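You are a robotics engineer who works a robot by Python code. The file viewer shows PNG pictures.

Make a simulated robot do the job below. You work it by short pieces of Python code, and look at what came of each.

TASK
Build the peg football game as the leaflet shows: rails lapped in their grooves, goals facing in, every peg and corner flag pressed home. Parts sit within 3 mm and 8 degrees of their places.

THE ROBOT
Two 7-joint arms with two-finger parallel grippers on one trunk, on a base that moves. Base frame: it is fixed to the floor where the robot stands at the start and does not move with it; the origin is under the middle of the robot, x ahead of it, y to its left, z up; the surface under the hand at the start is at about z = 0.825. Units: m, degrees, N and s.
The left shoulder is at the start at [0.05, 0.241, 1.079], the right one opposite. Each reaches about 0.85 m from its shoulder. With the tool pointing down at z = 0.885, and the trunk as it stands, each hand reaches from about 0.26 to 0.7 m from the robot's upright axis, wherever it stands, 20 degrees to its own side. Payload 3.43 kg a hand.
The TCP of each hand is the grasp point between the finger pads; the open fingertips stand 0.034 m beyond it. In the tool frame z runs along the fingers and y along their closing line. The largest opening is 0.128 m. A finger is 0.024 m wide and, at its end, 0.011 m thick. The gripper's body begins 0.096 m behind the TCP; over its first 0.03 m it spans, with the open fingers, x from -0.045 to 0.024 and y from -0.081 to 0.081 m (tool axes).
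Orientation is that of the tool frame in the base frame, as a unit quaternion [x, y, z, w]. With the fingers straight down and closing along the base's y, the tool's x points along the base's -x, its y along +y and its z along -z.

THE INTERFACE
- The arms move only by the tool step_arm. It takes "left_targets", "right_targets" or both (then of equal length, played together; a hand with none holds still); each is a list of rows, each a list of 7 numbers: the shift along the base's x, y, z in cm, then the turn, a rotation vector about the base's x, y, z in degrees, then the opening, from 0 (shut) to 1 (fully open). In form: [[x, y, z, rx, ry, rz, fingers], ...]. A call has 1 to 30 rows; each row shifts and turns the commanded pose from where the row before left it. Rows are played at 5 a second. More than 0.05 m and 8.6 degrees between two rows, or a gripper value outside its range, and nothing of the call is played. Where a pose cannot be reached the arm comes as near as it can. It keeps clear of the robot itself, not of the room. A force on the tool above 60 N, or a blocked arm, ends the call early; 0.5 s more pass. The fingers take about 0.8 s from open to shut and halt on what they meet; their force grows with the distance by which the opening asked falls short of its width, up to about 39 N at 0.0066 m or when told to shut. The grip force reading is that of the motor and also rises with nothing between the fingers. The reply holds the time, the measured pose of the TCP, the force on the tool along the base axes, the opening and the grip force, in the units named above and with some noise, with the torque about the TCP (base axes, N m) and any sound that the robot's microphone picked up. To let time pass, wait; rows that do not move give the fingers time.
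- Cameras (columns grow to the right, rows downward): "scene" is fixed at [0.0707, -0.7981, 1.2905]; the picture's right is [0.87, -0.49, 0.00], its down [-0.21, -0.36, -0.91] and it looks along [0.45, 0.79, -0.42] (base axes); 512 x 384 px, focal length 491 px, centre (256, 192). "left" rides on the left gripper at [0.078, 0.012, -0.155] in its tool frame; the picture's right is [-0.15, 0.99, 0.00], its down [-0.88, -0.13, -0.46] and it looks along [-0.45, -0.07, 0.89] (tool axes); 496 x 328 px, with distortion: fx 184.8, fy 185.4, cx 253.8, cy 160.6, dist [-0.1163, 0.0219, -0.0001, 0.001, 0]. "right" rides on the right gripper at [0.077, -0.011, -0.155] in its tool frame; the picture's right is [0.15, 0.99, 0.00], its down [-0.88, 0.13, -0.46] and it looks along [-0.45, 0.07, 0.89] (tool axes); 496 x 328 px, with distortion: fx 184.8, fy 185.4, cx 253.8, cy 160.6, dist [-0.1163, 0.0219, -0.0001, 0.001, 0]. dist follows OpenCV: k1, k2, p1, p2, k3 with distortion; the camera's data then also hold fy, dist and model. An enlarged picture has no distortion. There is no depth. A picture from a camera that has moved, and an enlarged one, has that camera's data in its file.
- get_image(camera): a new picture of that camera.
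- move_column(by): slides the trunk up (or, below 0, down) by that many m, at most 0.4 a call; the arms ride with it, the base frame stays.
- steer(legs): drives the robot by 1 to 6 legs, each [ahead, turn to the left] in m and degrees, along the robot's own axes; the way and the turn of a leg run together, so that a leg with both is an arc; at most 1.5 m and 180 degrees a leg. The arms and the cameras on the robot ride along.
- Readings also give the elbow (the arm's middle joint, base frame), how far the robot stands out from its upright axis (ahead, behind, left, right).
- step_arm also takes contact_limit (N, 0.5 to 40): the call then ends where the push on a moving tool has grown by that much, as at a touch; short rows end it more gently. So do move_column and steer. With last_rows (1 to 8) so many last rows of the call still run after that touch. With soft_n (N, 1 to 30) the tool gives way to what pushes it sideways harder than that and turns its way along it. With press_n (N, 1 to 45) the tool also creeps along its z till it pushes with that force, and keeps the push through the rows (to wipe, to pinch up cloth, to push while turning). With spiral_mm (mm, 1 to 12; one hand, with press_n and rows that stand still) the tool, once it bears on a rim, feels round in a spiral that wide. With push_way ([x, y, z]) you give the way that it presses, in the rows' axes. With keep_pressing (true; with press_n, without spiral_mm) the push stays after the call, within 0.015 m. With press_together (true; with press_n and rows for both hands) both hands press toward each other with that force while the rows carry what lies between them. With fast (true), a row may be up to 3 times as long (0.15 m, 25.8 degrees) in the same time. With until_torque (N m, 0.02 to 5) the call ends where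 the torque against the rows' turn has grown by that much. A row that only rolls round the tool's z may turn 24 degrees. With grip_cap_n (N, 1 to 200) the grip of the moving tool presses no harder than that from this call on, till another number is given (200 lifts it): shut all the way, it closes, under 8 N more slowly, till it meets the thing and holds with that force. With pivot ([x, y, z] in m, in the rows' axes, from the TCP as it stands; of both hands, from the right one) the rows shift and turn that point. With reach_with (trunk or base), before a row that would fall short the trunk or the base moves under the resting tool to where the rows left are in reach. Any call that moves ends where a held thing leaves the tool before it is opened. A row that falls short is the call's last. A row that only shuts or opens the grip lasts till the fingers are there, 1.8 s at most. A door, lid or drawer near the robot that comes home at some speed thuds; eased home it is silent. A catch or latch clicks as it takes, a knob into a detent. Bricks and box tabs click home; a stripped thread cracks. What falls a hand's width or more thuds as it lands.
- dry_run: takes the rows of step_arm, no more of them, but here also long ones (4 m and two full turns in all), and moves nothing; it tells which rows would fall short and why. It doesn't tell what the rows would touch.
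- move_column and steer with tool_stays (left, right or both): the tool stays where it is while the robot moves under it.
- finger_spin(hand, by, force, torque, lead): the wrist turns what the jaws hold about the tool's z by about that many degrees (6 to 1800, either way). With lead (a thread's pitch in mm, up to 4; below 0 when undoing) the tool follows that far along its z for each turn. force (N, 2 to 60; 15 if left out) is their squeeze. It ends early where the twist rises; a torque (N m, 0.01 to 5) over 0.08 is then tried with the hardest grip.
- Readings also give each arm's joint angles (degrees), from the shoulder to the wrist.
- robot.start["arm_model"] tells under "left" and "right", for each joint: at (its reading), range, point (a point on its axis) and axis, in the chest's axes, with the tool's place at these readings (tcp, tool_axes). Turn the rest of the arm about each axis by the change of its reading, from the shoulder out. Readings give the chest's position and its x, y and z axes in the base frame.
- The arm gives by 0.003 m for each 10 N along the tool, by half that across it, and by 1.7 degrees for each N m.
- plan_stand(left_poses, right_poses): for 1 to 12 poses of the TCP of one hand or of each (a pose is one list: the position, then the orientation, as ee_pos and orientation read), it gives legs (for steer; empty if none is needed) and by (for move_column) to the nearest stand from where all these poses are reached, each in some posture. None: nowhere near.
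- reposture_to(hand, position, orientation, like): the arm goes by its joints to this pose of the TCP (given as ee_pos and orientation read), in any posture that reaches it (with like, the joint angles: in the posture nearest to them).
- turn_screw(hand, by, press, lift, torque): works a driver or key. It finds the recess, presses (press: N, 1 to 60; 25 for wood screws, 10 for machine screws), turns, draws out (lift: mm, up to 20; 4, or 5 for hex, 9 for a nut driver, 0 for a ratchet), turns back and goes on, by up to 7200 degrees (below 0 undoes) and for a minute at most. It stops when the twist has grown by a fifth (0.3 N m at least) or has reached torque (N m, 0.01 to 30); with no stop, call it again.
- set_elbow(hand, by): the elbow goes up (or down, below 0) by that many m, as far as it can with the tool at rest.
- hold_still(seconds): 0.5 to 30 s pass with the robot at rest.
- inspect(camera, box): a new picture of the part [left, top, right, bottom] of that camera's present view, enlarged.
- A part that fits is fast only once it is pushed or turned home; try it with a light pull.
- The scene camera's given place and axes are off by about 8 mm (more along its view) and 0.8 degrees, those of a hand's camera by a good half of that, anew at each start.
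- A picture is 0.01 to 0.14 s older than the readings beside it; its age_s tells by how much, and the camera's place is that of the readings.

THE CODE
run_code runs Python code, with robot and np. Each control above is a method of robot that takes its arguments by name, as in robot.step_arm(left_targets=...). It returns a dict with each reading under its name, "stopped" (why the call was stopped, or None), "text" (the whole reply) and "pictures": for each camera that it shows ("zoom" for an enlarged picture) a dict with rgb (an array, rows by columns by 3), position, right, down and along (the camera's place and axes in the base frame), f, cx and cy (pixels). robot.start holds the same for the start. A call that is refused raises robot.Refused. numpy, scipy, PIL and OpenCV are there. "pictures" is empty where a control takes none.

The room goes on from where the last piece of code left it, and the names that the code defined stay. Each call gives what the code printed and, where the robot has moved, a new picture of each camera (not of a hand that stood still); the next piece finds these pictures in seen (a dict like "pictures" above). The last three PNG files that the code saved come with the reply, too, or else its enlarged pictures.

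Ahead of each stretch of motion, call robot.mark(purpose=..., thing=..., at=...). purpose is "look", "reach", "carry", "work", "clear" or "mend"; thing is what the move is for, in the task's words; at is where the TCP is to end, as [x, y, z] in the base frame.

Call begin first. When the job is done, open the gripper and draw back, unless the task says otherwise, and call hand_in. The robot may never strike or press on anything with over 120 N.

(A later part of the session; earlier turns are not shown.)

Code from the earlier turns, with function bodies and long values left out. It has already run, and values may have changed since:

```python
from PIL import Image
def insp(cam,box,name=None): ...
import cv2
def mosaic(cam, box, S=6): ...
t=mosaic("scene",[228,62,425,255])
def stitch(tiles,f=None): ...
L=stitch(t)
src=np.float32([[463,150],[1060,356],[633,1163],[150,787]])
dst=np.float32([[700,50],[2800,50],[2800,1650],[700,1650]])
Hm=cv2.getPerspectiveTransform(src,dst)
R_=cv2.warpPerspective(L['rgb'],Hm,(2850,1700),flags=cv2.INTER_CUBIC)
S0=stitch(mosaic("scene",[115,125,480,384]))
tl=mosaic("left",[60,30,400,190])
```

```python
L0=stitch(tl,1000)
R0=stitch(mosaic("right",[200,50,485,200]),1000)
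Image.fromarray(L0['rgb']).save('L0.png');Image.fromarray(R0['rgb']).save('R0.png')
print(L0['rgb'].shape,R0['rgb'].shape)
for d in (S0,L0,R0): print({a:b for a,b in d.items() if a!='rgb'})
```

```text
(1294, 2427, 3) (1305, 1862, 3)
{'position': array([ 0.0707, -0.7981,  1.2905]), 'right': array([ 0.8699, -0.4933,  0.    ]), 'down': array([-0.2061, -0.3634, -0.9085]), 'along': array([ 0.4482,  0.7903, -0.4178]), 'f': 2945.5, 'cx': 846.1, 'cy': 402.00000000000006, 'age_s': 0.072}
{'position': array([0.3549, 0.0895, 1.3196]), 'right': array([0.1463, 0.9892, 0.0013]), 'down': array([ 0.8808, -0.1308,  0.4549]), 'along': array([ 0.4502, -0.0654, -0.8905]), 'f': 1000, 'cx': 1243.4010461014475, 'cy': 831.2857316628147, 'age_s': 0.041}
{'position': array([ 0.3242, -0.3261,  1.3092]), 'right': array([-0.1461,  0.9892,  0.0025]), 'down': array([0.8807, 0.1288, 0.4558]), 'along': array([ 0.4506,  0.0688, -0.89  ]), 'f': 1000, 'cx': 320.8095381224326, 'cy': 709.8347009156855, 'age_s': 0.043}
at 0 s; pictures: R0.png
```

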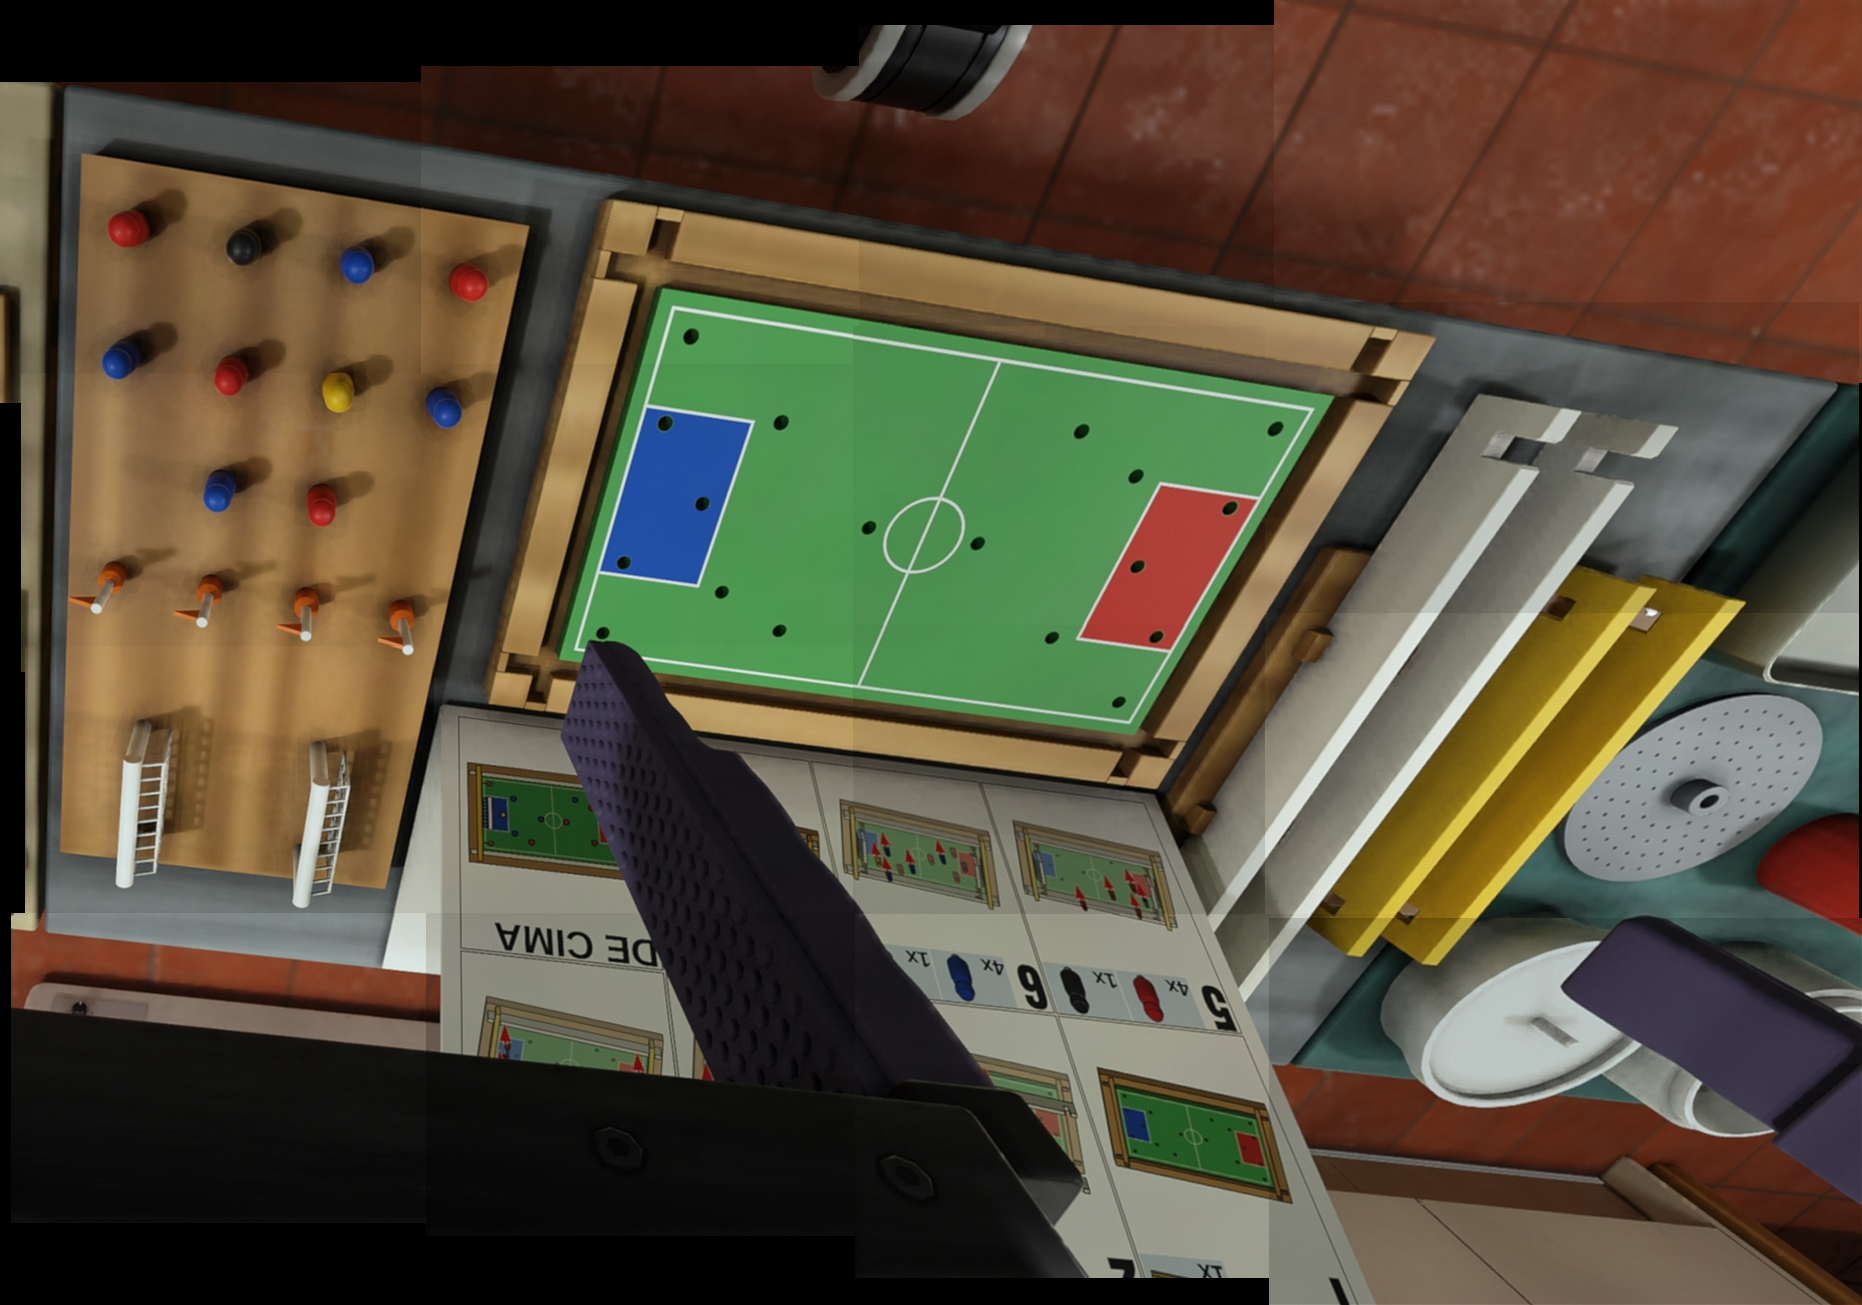

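View /workdir/runs/start0/S0.png

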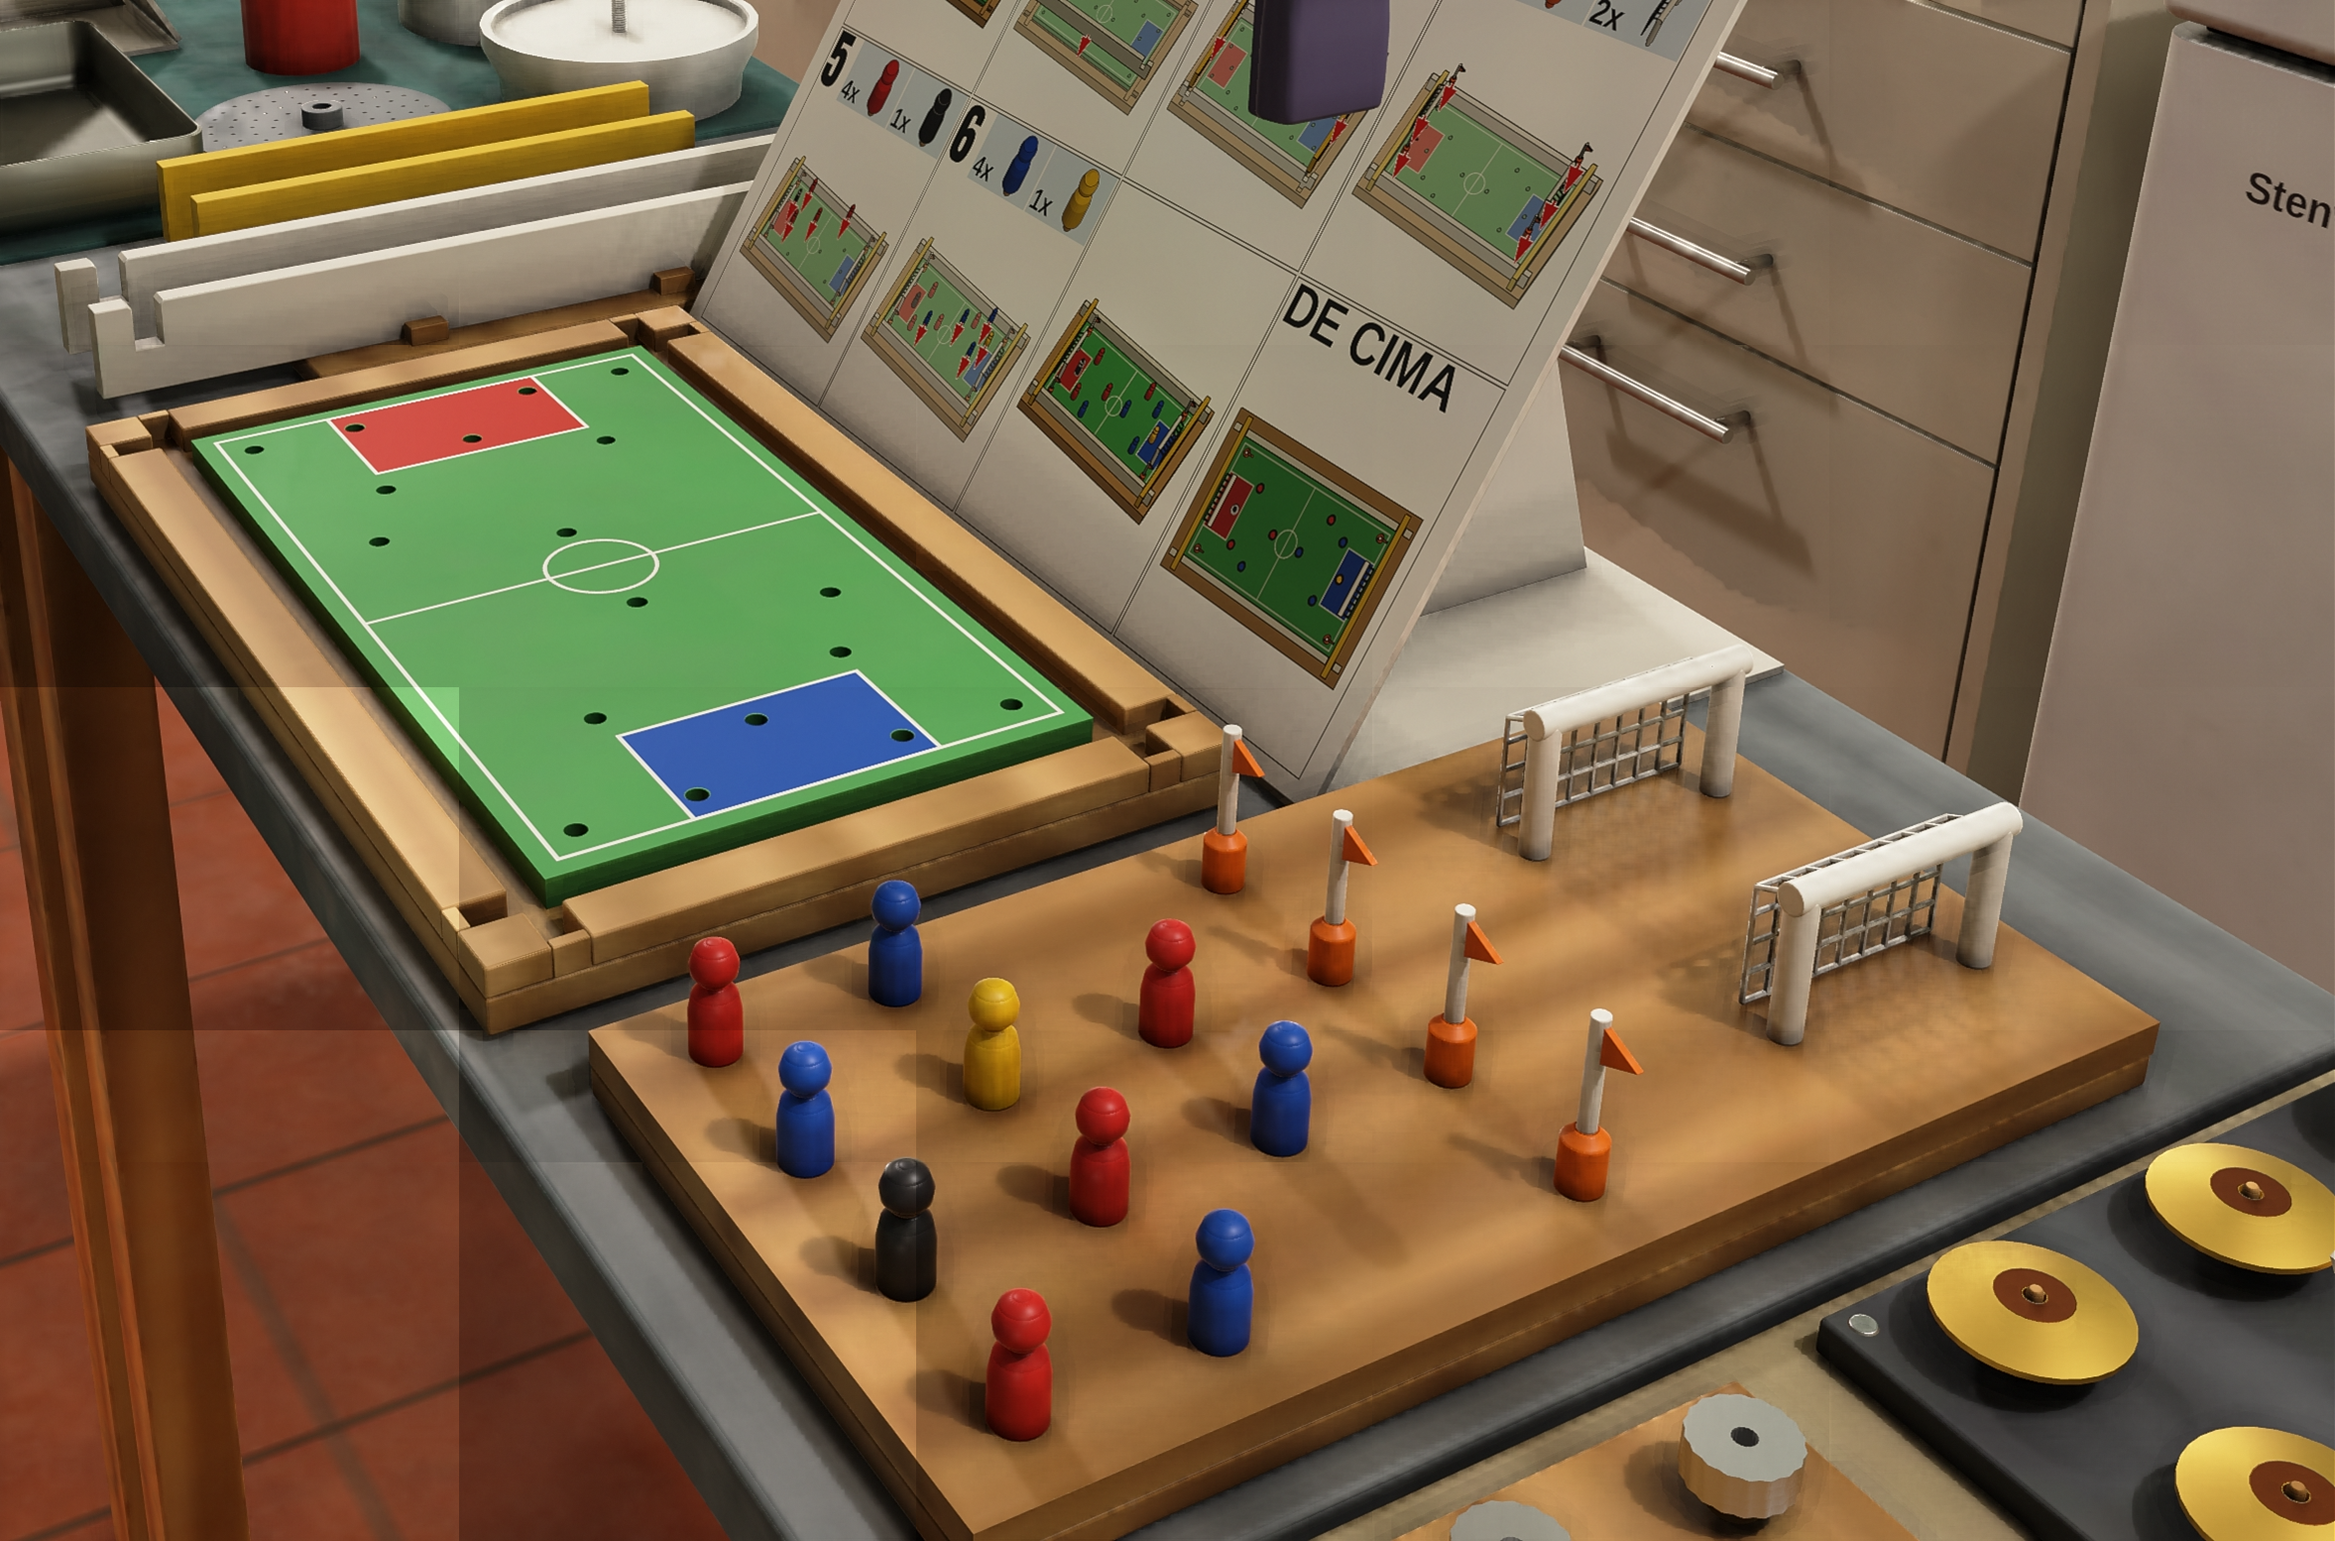

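View /workdir/runs/start0/L0.png

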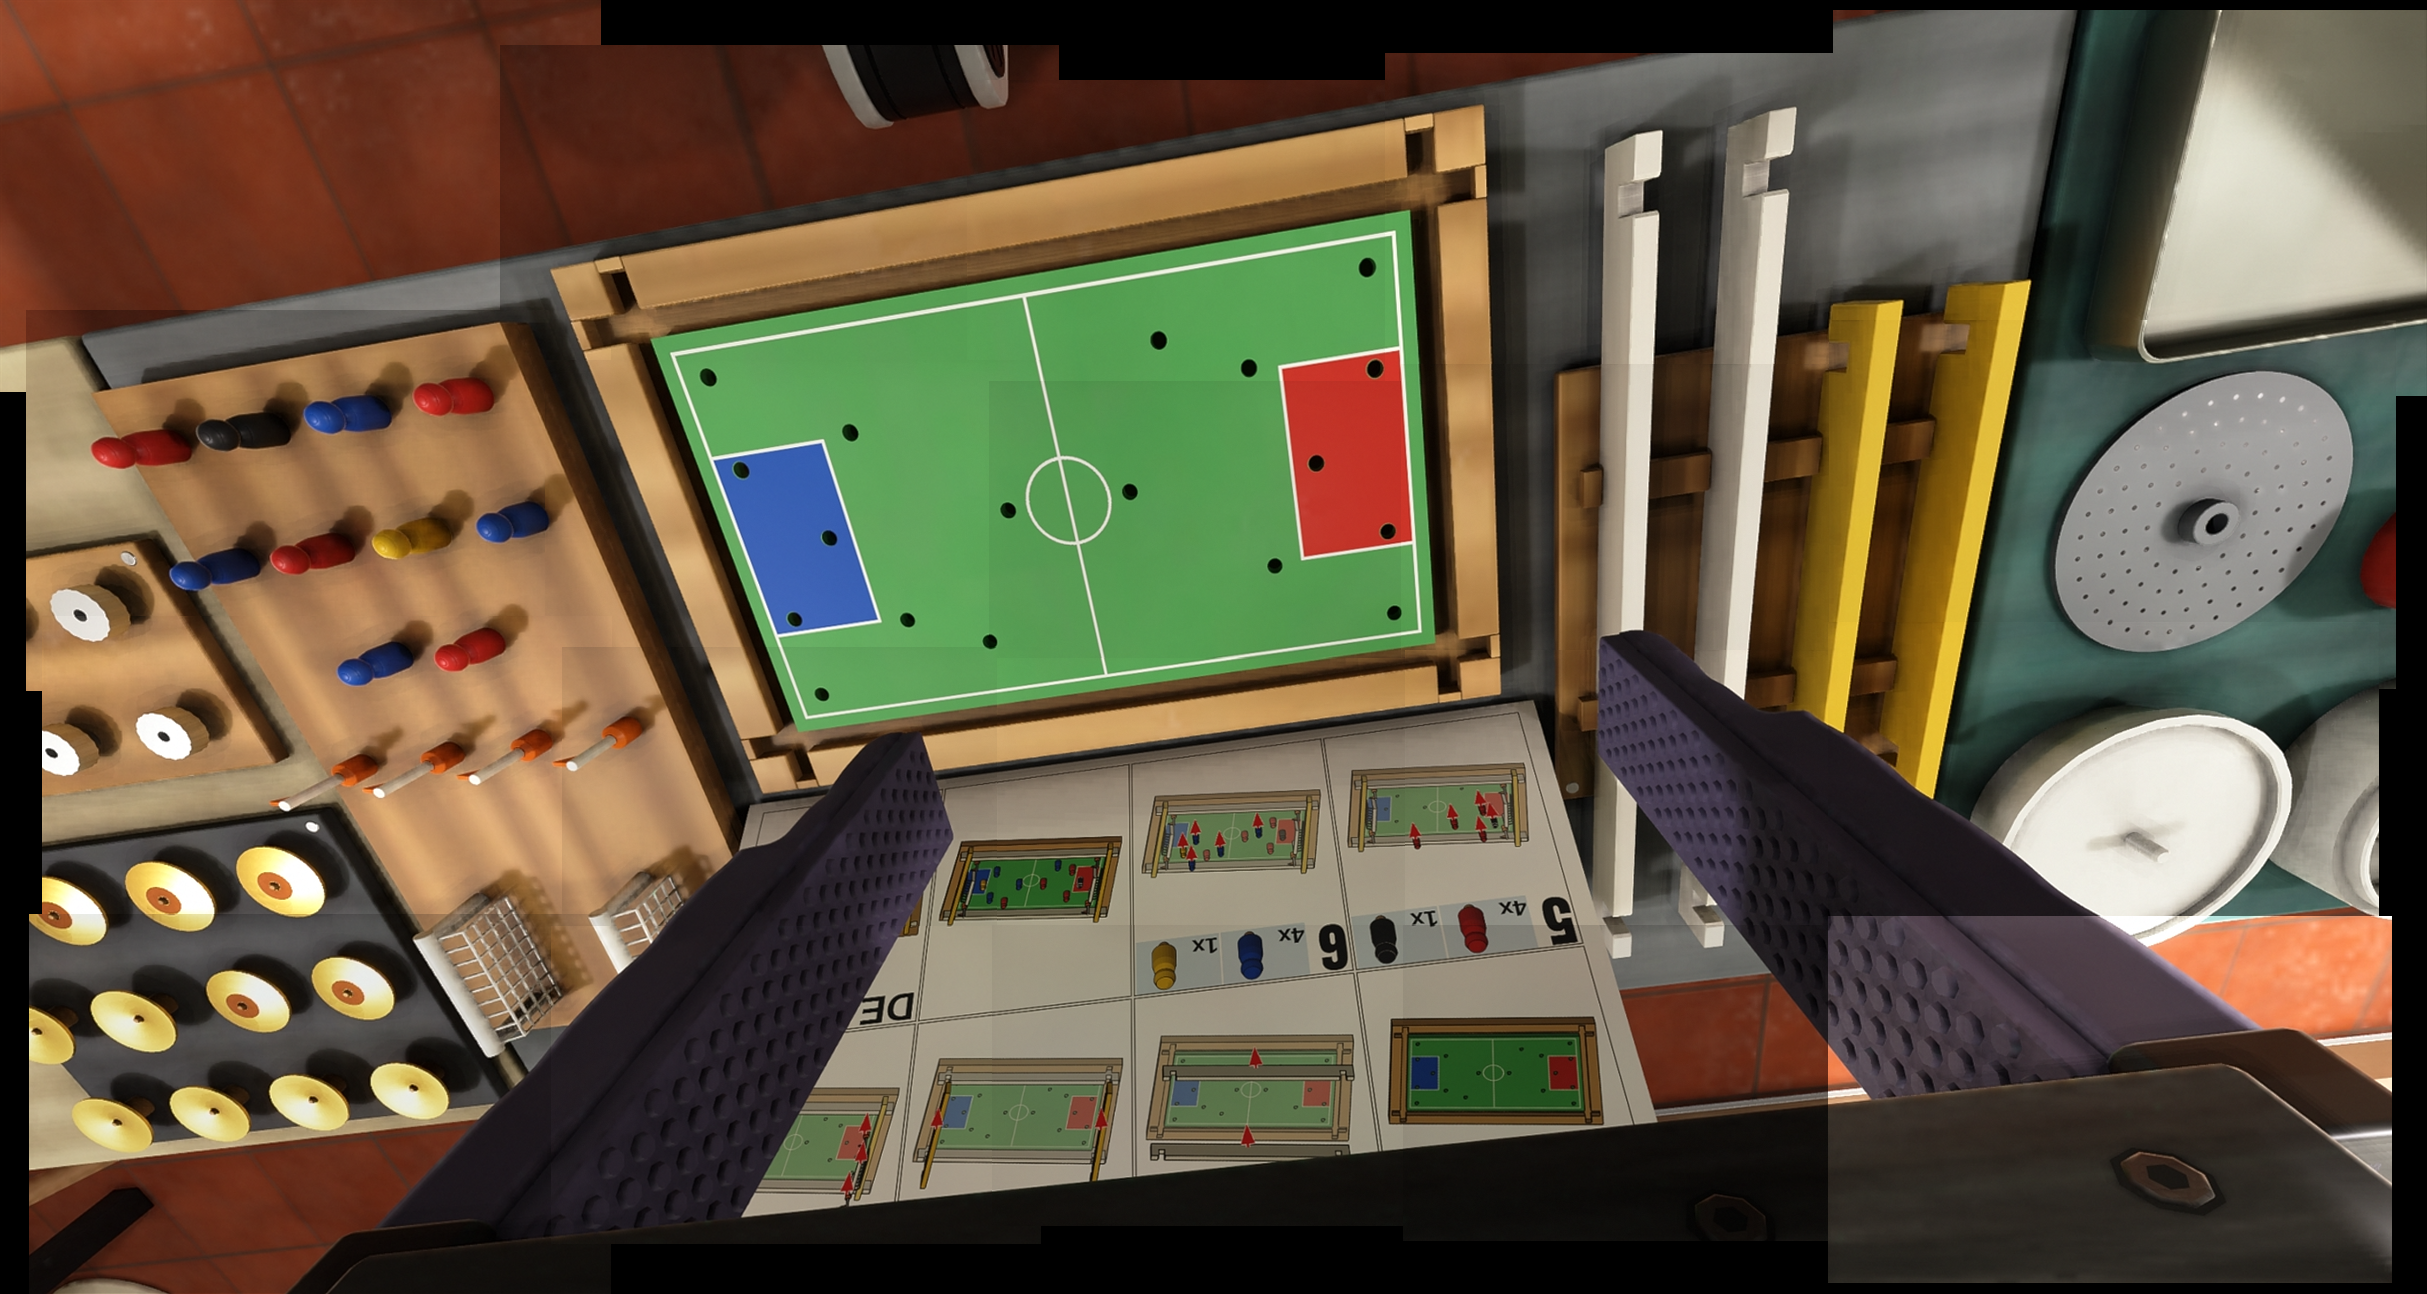

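```python
from scipy.spatial.transform import Rotation as Rot
from scipy.optimize import least_squares
np.set_printoptions(precision=4,suppress=True,linewidth=160)
hL=dict(fBn=(708,377),fRn=(1367,267),fBf=(821,694),fRf=(1394,612),gBn=(741,470),gBf=(794,619),gRn=(1375,369),gRf=(1388,531),kB=(829,538),kR=(1316,463),dBn=(850,432),dBf=(907,620),dRn=(1249,368),dRf=(1275,566),cB=(1008,510),cR=(1130,492),wB=(1158,340),wR=(990,641))
hS=dict(fRn=(256,453),fRf=(625,374),gRn=(358,431),gRf=(531,394),kR=(476,442),dRf=(611,443),dRn=(389,493),wB=(382,546),cR=(571,537),cB=(642,607),wR=(837,597),dBf=(847,657),dBn=(600,724),kB=(762,725),gBf=(910,741),gBn=(703,801),fBf=(1020,710),fBn=(580,836))
hR=dict(fBn=(691,336),fRn=(1275,429),gBn=(665,423),dBn=(781,422),kB=(702,503),gBf=(624,562),dBf=(722,592),wR=(779,631),cB=(869,527),cR=(977,543),wB=(1081,431),dRn=(1136,476),gRn=(1230,508),kR=(1137,566),dRf=(1052,638),gRf=(1156,636),fRf=(1119,702))
def blob(img,p,r=16):
    x,y=int(round(p[0])),int(round(p[1]))
    c=img[y-r:y+r+1,x-r:x+r+1].astype(float).max(2)
    bg=np.median(np.r_[c[0],c[-1],c[:,0],c[:,-1]]); lo=np.percentile(c,4)
    up=cv2.resize(c,None,fx=4,fy=4,interpolation=cv2.INTER_CUBIC)
    m=(up<(0.62*bg+0.38*lo)).astype(np.uint8)
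    n,lab,st,ce=cv2.connectedComponentsWithStats(m)
    d=[np.hypot(*(ce[i]-up.shape[0]/2))+ (1e3 if st[i,4]<200 else 0) for i in range(1,n)]
    i=1+int(np.argmin(d))
    cn=max(cv2.findContours((lab==i).astype(np.uint8),cv2.RETR_EXTERNAL,cv2.CHAIN_APPROX_NONE)[0],key=len)
    (ex,ey),(a,b),an=cv2.fitEllipse(cn)
    return np.array([x-r+(ex+.5)/4-.5,y-r+(ey+.5)/4-.5]),(a/4,b/4)
views={}
def addview(name,cam,pic):
    Rm=np.array([pic['right'],pic['down'],pic['along']]).T
    u,s,vt=np.linalg.svd(Rm)
    views[name]=dict(cam=cam,pic=pic,R=u@vt,p=np.array(pic['position'],float),f=pic['f'],c=np.array([pic['cx'],pic['cy']],float),obs={})
    return views[name]
for n,cam,pic,h in (('S0','scene',S0,hS),('L0','left',L0,hL),('R0','right',R0,hR)):
    v=addview(n,cam,pic)
    for k,p in h.items():
        q,ab=blob(pic['rgb'],p,18 if n=='S0' else 14); v['obs'][k]=q
        print(n,k,q-np.array(p),np.round(ab,1))
def crop(pic,box,s=4,name='c.png',grid=20,marks=()):
    im=pic['rgb'] if isinstance(pic,dict) else pic
    x0,y0,x1,y1=[int(b) for b in box]
    x0=max(x0,0);y0=max(y0,0)
    c=cv2.resize(np.ascontiguousarray(im[y0:y1,x0:x1]),None,fx=s,fy=s,interpolation=cv2.INTER_CUBIC)
    if grid:
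        for x in range((x0//grid+1)*grid,x1,grid):
            X=int((x-x0+.5)*s); cv2.line(c,(X,0),(X,10),(0,255,255),1); cv2.putText(c,str(x),(X-14,22),0,0.38,(0,255,255),1)
        for y in range((y0//grid+1)*grid,y1,grid):
            Y=int((y-y0+.5)*s); cv2.line(c,(0,Y),(10,Y),(0,255,255),1); cv2.putText(c,str(y),(12,Y+4),0,0.38,(0,255,255),1)
    for m in marks:
        X,Y=(m[0]-x0+.5)*s-.5,(m[1]-y0+.5)*s-.5
        cv2.drawMarker(c,(int(round(X)),int(round(Y))),(255,0,255),cv2.MARKER_CROSS,9,1)
    if name: Image.fromarray(c).save(name)
    return c
```

```text
S0 fRn [-0.0645  0.3148] [ 7.9 19.4]
S0 fRf [-0.3606  0.2117] [ 7.3 17.9]
S0 gRn [-0.5504  0.2587] [ 7.7 19.7]
S0 gRf [ 0.3804 -0.0722] [ 7.5 18.5]
S0 kR [-0.1574  0.0802] [ 7.9 19.1]
S0 dRf [-0.2801  0.4969] [ 8.1 18.8]
S0 dRn [-0.081   0.5567] [ 8.6 20. ]
S0 wB [ 0.1887 -0.1241] [ 9.1 20.7]
S0 cR [ 0.0995 -0.4109] [ 9.  20.5]
S0 cB [ 0.1786 -0.1271] [10.  21.3]
S0 wR [ 0.0102 -0.1348] [ 9.9 21.1]
S0 dBf [0.2664 0.0961] [10.8 21.9]
S0 dBn [-0.0942  0.0309] [11.6 22.9]
S0 kB [0.3729 0.4689] [11.6 23.2]
S0 gBf [-0.1072  0.5577] [11.9 23.4]
S0 gBn [-0.2581  0.2581] [12.8 24.4]
S0 fBf [-0.3314  0.0213] [11.4 22.8]
S0 fBn [0.3909 0.5991] [13.4 24.7]
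L0 fBn [-0.1352 -0.0239] [14.9 19.2]
L0 fRn [-0.1401  0.0166] [16.7 19.4]
L0 fBf [ 0.4947 -0.0453] [12.2 15.1]
L0 fRf [-0.172   0.4982] [13.9 14.8]
L0 gBn [-0.1113 -0.2193] [14.2 18.3]
L0 gBf [ 0.2857 -0.0604] [13. 16.]
L0 gRn [-0.3451 -0.5533] [16.4 18.3]
L0 gRf [-0.4693  0.0411] [14.9 15.9]
L0 kB [ 0.0869 -0.3507] [13.8 16.7]
L0 kR [-0.1254 -0.1142] [15.6 16.5]
L0 dBn [-0.0999  0.2104] [14.8 18. ]
L0 dBf [ 0.1732 -0.4231] [13.3 15.5]
L0 dRn [-0.4847 -0.254 ] [16.  17.8]
L0 dRf [-0.5123 -0.5361] [14.6 15. ]
L0 cB [-0.2065 -0.0597] [14.6 16.3]
L0 cR [-0.5691 -0.5886] [15.1 16.2]
L0 wB [ 0.2141 -0.0366] [16.3 18.2]
L0 wR [-0.3655  0.2349] [13.6 14.8]
R0 fBn [-0.4348  0.1643] [14.3 17. ]
R0 fRn [-0.0728 -0.5513] [11.6 18.1]
R0 gBn [-0.2476 -0.0266] [14.1 16.7]
R0 dBn [-0.4042  0.1405] [13.4 16.5]
R0 kB [-0.1669  0.3826] [12.9 15.5]
R0 gBf [-0.6285  0.1846] [12.6 14.7]
R0 dBf [-0.7185 -0.2654] [11.8 14.4]
R0 wR [-0.1152 -0.6297] [11.3 14.4]
R0 cB [-0.6241  0.3676] [11.8 15.5]
R0 cR [0.165  0.1117] [11.4 15.9]
R0 wB [0.0656 0.1058] [12.2 17.4]
R0 dRn [-0.5362 -0.05  ] [11.6 17.1]
R0 gRn [-0.4828 -0.1564] [11.4 17.6]
R0 kR [0.1088 0.265 ] [10.9 16.1]
R0 dRf [-0.5796 -0.5378] [10.6 15.3]
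R0 gRf [-0.0397  0.6051] [10.5 15.8]
R0 fRf [-0.701  -0.2178] [ 9.7 14.8]
at 0 s; pictures: none, as the robot has not moved
```

```python
names=['p00','p01','p02','p03','p10','p11','p12','p13','p21','p22','F0','F1','F2','F3']
oS=[(720,970),(811,1077),(914,1197),(1029,1330),(903,912),(1002,1012),(1111,1125),(1234,1248),(1180,952),(1296,1056),(1243,736),(1354,822),(1477,917),(1615,1024)]
oL=[(433,398),(323,416),(217,436),(112,452),(495,527),(391,543),(290,559),(190,575),(452,657),(355,672),(572,765),(474,779),(378,792),(285,805)]
oR=[(469,284),(357,267),(241,248),(124,229),(446,412),(339,397),(229,380),(117,364),(322,513),(216,497),(408,649),(306,635),(202,622),(97,608)]
for n,o in (('S0',oS),('L0',oL),('R0',oR)):
    for k,p in zip(names,o): views[n]['obs'][k]=np.array(p,float)
cal={c:np.zeros(6) for c in ('scene','left','right')}
def pose(v,cal_=None):
    c=(cal_ or cal)[v['cam']]
    R=v['R']@Rot.from_rotvec(c[3:]).as_matrix(); p=v['p']+v['R']@c[:3]
    if 'd' in v: p=p+v['d'][:3]; R=Rot.from_rotvec(v['d'][3:]).as_matrix()@R
    return R,p
def proj(v,P,cal_=None):
    if isinstance(v,str): v=views[v]
    R,p=pose(v,cal_); q=(np.asarray(P)-p)@R
    return v['f']*q[...,:2]/q[...,2:]+v['c']-0.5
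def ray(v,uv):
    if isinstance(v,str): v=views[v]
    R,p=pose(v); d=R@np.r_[(np.asarray(uv,float)+0.5-v['c'])/v['f'],1]; return p,d/np.linalg.norm(d)
def onz(v,uv,z):
    p,d=ray(v,uv); return p+d*(z-p[2])/d[2]
def tri(**o):
    A=np.zeros((3,3));b=np.zeros(3)
    for n,uv in o.items():
        p,d=ray(n,uv); M=np.eye(3)-np.outer(d,d); A+=M;b+=M@p
    P=np.linalg.solve(A,b)
    return P,[np.round(proj(n,P)-uv,1) for n,uv in o.items()]
holes=list(hL)
pts={}
for k in holes+names:
    pts[k]=tri(**{n:v['obs'][k] for n,v in views.items() if k in v['obs']})[0]
def BA1():
    keys=holes+names
    def unpack(x):
        c={'scene':x[0:6],'left':x[6:12],'right':x[12:18]}
        P={k:x[18+3*i:21+3*i] for i,k in enumerate(keys)}
        return c,P
    def res(x):
        c,P=unpack(x); r=[]
        for n,v in views.items():
            ks=[k for k in v['obs'] if k in P]
            w=np.array([1/0.3 if k in holes else 1/1.5 for k in ks])
            r.append(((proj(v,np.array([P[k] for k in ks]),c)-np.array([v['obs'][k] for k in ks]))*w[:,None]).ravel())
        r.append(c['scene']/np.r_[.005,.005,.008,[np.radians(.5)]*3])
        for h in('left','right'): r.append(c[h]/np.r_[.003,.003,.004,[np.radians(.3)]*3])
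        z=np.array([P[k][2] for k in holes]); r.append((z-z.mean())/0.0001)
        z=np.array([P[k][2] for k in names[:10]]); r.append((z-z.mean())/0.0005)
        return np.concatenate(r)
    x0=np.r_[cal['scene'],cal['left'],cal['right'],np.concatenate([pts[k] for k in keys])]
    s=least_squares(res,x0,x_scale=0.001)
    c,P=unpack(s.x); cal.update(c); pts.update(P); print('cost',s.cost,len(s.fun))
BA1()
for c in cal: print(c,cal[c][:3]*1000,np.degrees(cal[c][3:]))
for k in pts: print(k,pts[k],[np.round(proj(v,pts[k])-v['obs'][k],1) for v in views.values() if k in v['obs']])
```

```text
cost 20.466176394222188 236
scene [ 6.2888 -3.3816 -6.1545] [ 0.1316 -0.6705 -0.3609]
left [-0.3221  1.6247  8.929 ] [-0.2865 -0.2299 -0.116 ]
right [ 3.0001 -3.5052 -7.7029] [-0.2131  0.105   0.2941]
fBn [ 0.3502 -0.147   0.8359] [array([-0.1, -0.1]), array([ 0. , -0.2]), array([-0.2,  0.3])]
fRn [0.3506 0.1403 0.8359] [array([-0.1, -0.1]), array([-0.,  0.]), array([-0.,  0.])]
fBf [ 0.4968 -0.1471  0.8359] [array([-0., -0.]), array([-0.1,  0.1])]
fRf [0.4972 0.1401 0.8359] [array([-0.1, -0. ]), array([-0., -0.]), array([-0. ,  0.2])]
gBn [ 0.3889 -0.1471  0.836 ] [array([ 0.1, -0. ]), array([ 0.1, -0.1]), array([-0.1, -0.1])]
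gBf [ 0.4581 -0.1471  0.836 ] [array([0.1, 0. ]), array([ 0.1, -0.1]), array([-0., -0.])]
gRn [0.3893 0.1402 0.836 ] [array([-0. ,  0.1]), array([0.1, 0.1]), array([-0., -0.])]
gRf [0.4586 0.1402 0.836 ] [array([-0. ,  0.1]), array([ 0.1, -0. ]), array([-0.1,  0. ])]
kB [ 0.4236 -0.1176  0.836 ] [array([0.1, 0. ]), array([ 0.1, -0.1]), array([-0. , -0.1])]
kR [0.4239 0.1107 0.836 ] [array([0. , 0.1]), array([-0. , -0.1]), array([0.1, 0.2])]
dBn [ 0.3809 -0.0931  0.8359] [array([ 0.1, -0. ]), array([ 0. , -0.1]), array([-0. , -0.1])]
dBf [ 0.4664 -0.0932  0.8359] [array([ 0.1, -0. ]), array([-0. , -0.1]), array([ 0.1, -0. ])]
dRn [0.3811 0.0862 0.8359] [array([-0. , -0.1]), array([-0. ,  0.1]), array([ 0. , -0.1])]
dRf [0.4667 0.0862 0.8359] [array([-0., -0.]), array([-0.,  0.]), array([ 0., -0.])]
cB [ 0.4237 -0.032   0.8359] [array([-0., -0.]), array([-0.1,  0.1]), array([ 0., -0.])]
cR [0.4238 0.0251 0.8359] [array([ 0., -0.]), array([-0.1, -0.1]), array([0.1, 0.1])]
wB [0.3647 0.0496 0.8359] [array([-0.1, -0.1]), array([0. , 0.1]), array([-0.1, -0.1])]
wR [ 0.4827 -0.0565  0.8359] [array([ 0.1, -0. ]), array([-0.1,  0. ]), array([ 0.2, -0.1])]
p00 [ 0.3418 -0.2533  0.8592] [array([0.1, 1.2]), array([-1.5,  1. ]), array([2.6, 0.7])]
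p01 [ 0.3416 -0.302   0.8593] [array([0.1, 0.3]), array([0.2, 0.8]), array([ 0.4, -0.8])]
p02 [ 0.3417 -0.3508  0.8592] [array([ 0.3, -0.1]), array([ 0.2, -0.9]), array([-0.2,  0.2])]
p03 [ 0.3415 -0.3994  0.8593] [array([-0.5,  0. ]), array([0.6, 0.3]), array([-1. ,  0.1])]
p10 [ 0.3948 -0.2529  0.8591] [array([-0.2,  0.5]), array([-1. ,  0.6]), array([1.2, 0.6])]
p11 [ 0.3948 -0.3017  0.8592] [array([-0.4,  0.1]), array([0.2, 1. ]), array([-0.2, -0.4])]
p12 [ 0.3945 -0.3506  0.859 ] [array([-0.2, -0.4]), array([-0. ,  0.5]), array([-0.5, -0.4])]
p13 [ 0.3946 -0.3992  0.8593] [array([-0.1,  0. ]), array([0.4, 0.6]), array([-0.2, -0.7])]
p21 [ 0.4477 -0.3016  0.8591] [array([-0.3, -0.2]), array([-0.2,  0.7]), array([-0.2, -0.2])]
p22 [ 0.4475 -0.3507  0.8592] [array([-0.1,  0.4]), array([-0.6, -0. ]), array([0.7, 0.8])]
F0 [ 0.5008 -0.253   0.8814] [array([-0.4,  0.2]), array([-0.1,  0.7]), array([-0. ,  0.1])]
F1 [ 0.5006 -0.3019  0.8816] [array([-0.4,  0.1]), array([0.1, 0.1]), array([-0.5,  0.4])]
F2 [ 0.5005 -0.3507  0.8817] [array([-0.3,  0.1]), array([0.1, 0.6]), array([-0.3, -0.1])]
F3 [ 0.5007 -0.3994  0.8813] [array([-0.5,  0.3]), array([-0.1,  0.9]), array([-0.3,  0.3])]
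at 0 s; pictures: none, as the robot has not moved
```

```python
crop(L0,[1380,90,1820,260],4,'c1.png')
crop(S0,[40,230,260,500],5,'c2.png')
crop(R0,[1310,310,1700,520],4,'c3.png')
```

```text
at 0 s; pictures: c1.png, c2.png, c3.png
```

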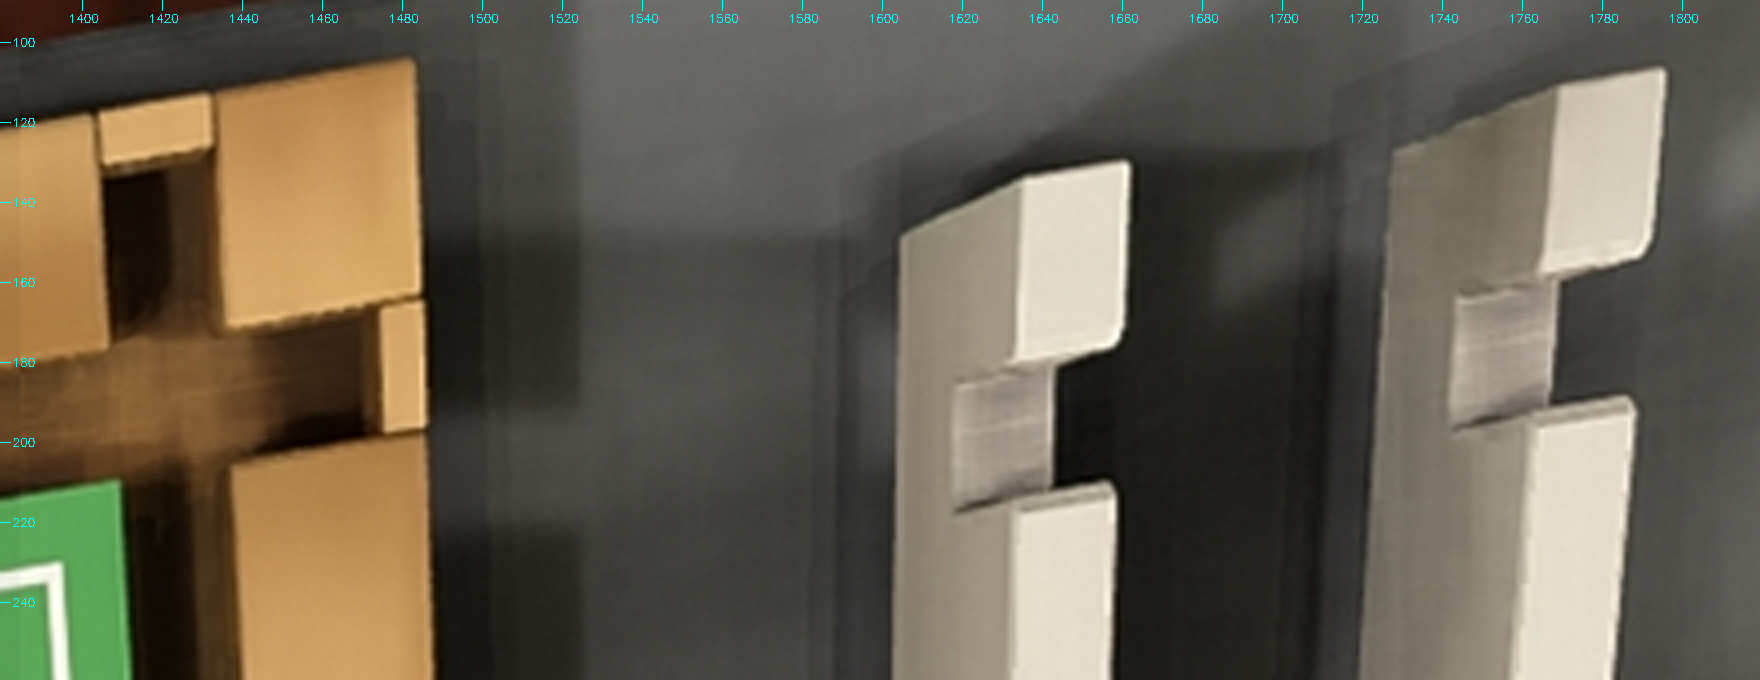

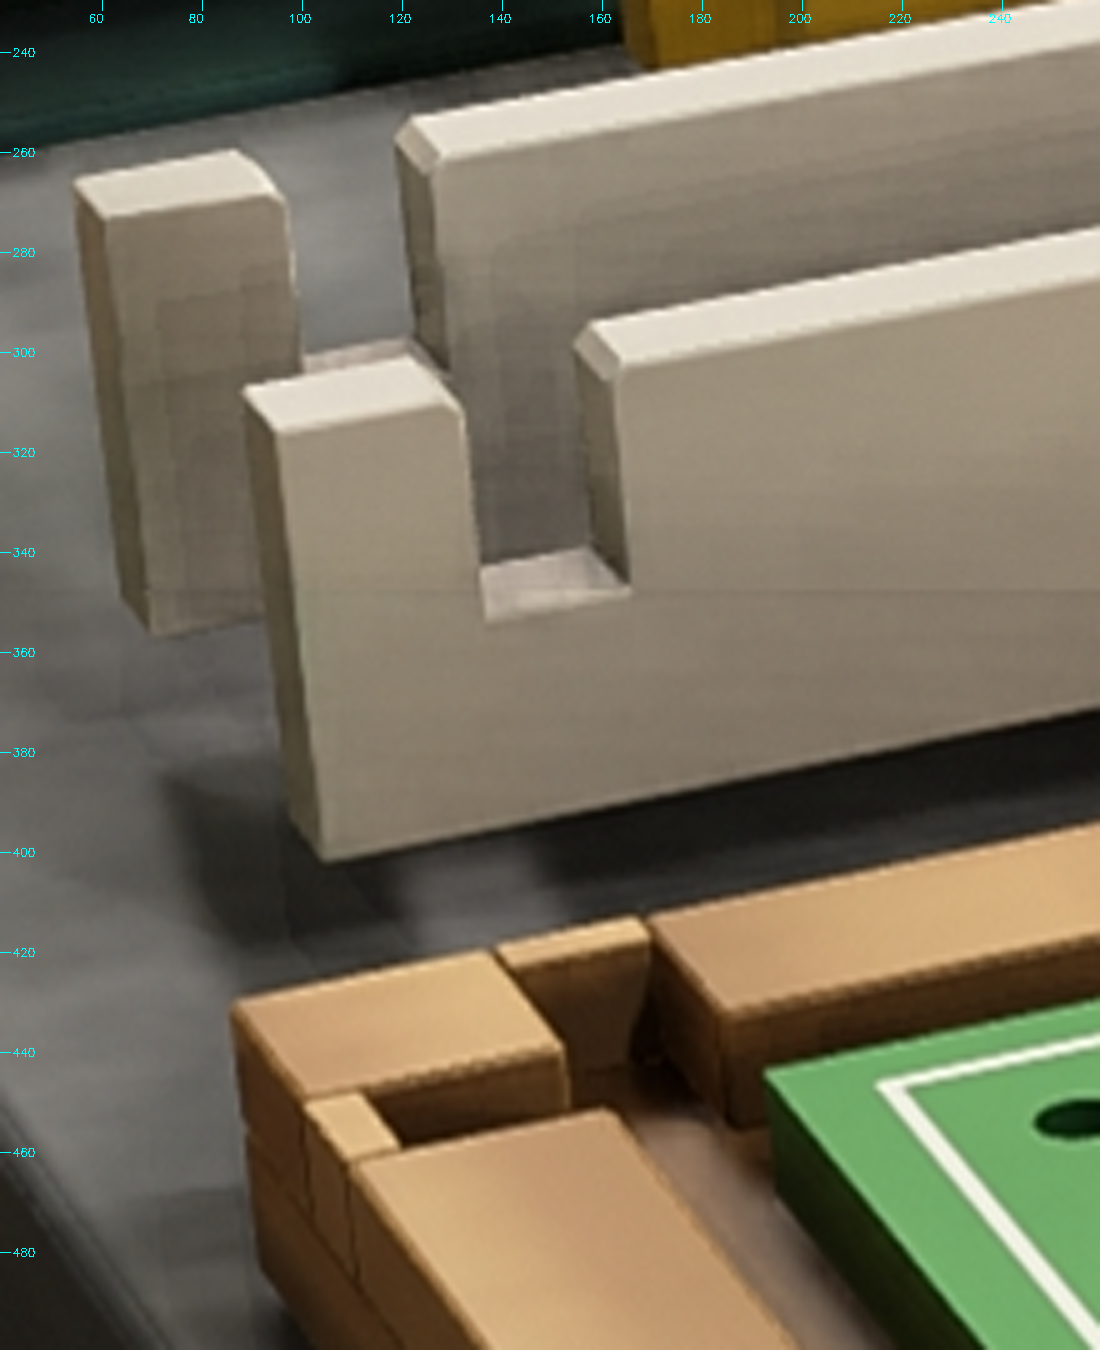

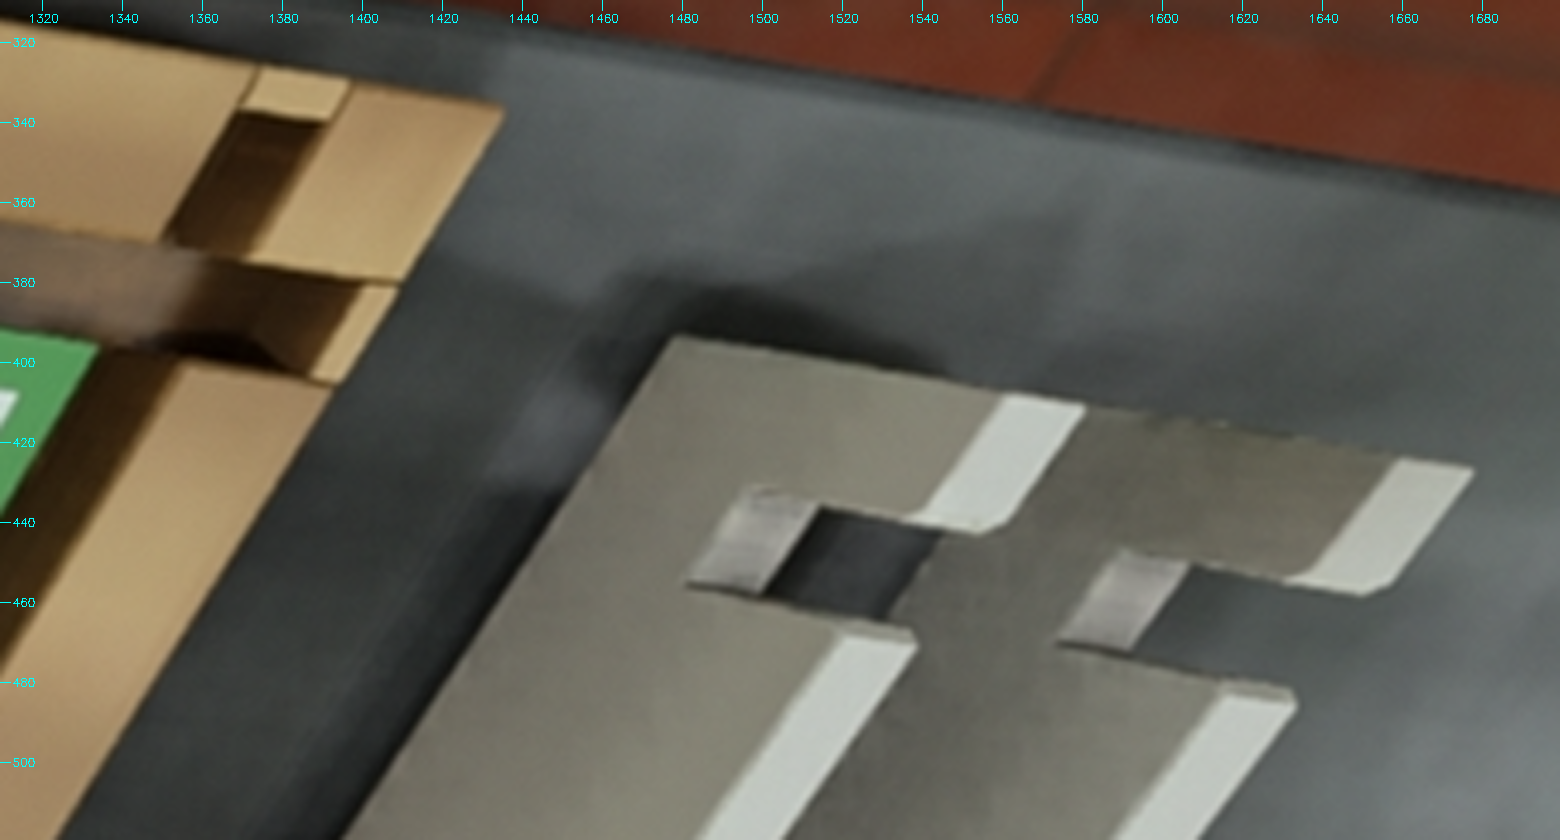

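```python
def cp(box,s,X,Y): return (box[0]+(X+.5)/s-.5, box[1]+(Y+.5)/s-.5)
b1=[1380,90];b2=[40,230];b3=[1310,310]
def T(lbl,l=None,s=None,r=None):
    o={}
    if l:o['L0']=cp(b1,4,*l)
    if s:o['S0']=cp(b2,5,*s)
    if r:o['R0']=cp(b3,4,*r)
    P,e=tri(**o); print(lbl,P,e); return P
T('frame corner',(415,58),(230,1002),(505,104))
T('pitch corner',(120,480),(764,1070),(99,343))
T('W1 top near -y',(1025,178),(279,436),(1006,394))
T('W1 top near +y',(1131,159),(243,387),(1086,405))
T('W1 bottom near -y',(901,238),(326,863),(677,334))
T('W2 top near -y',(1559,87),(106,220),(1398,458))
T('W2 top near +y',(1666,66),(74,180),(1475,468))
T('W1 notch floor a',(955,384),(486,624),(750,486))
T('W1 notch floor b',(953,515),(633,591),(686,585))
def ortho(v,z,xr,yr,res=0.00025,name=None,grid=0.01):
    # picture: right = +y, down = +x
    ys=np.arange(yr[0],yr[1],res); xs=np.arange(xr[0],xr[1],res)
    Y,X=np.meshgrid(ys,xs); P=np.stack([X,Y,np.full_like(X,z)],-1)
    uv=proj(v,P).astype(np.float32)
    im=cv2.remap(views[v]['pic']['rgb'],uv[...,0],uv[...,1],cv2.INTER_CUBIC)
    if grid:
        for y in np.arange(np.ceil(yr[0]/grid)*grid,yr[1],grid):
            u=int(round((y-yr[0])/res)); cv2.line(im,(u,0),(u,8),(0,255,255),1); cv2.putText(im,'%d'%round(y*1000),(u-12,20),0,0.35,(0,255,255),1)
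        for x in np.arange(np.ceil(xr[0]/grid)*grid,xr[1],grid):
            u=int(round((x-xr[0])/res)); cv2.line(im,(0,u),(8,u),(0,255,255),1); cv2.putText(im,'%d'%round(x*1000),(10,u+4),0,0.35,(0,255,255),1)
    if name: Image.fromarray(im).save(name)
    return im
ortho('L0',0.836,(0.29,0.56),(-0.2,0.2),name='o1.png');
```

```text
frame corner [0.302  0.1901 0.8354] [array([-0.5,  0. ]), array([-0.6,  0.6]), array([0.5, 0.7])]
pitch corner [0.3328 0.1592 0.8359] [array([-0.1, -0.2]), array([-0.4,  0.1]), array([-0.1,  0.5])]
W1 top near -y [0.3226 0.2418 0.8576] [array([-0.1,  0.6]), array([-0.6, -0.2]), array([-0.3, -0. ])]
W1 top near +y [0.3225 0.2514 0.858 ] [array([-0.3,  0.4]), array([-0.6,  0.1]), array([0.1, 0.3])]
W1 bottom near -y [0.3225 0.2417 0.8218] [array([ 0.1, -0.6]), array([-0.3, -0.2]), array([-0.8,  0.5])]
W2 top near -y [0.3227 0.2906 0.858 ] [array([-0.1,  0.3]), array([-0.2, -0.1]), array([-0.1,  0. ])]
W2 top near +y [0.3226 0.3002 0.858 ] [array([-0.3,  0.5]), array([-0.7, -0. ]), array([-0.1,  0.3])]
W1 notch floor a [0.3369 0.2419 0.839 ] [array([ 0.3, -0.6]), array([-0.3, -0.5]), array([-1.3,  0.4])]
W1 notch floor b [0.3485 0.2418 0.8394] [array([0.1, 0.1]), array([-0.6, -0.5]), array([-1. ,  0.1])]
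at 0 s; pictures: o1.png
```

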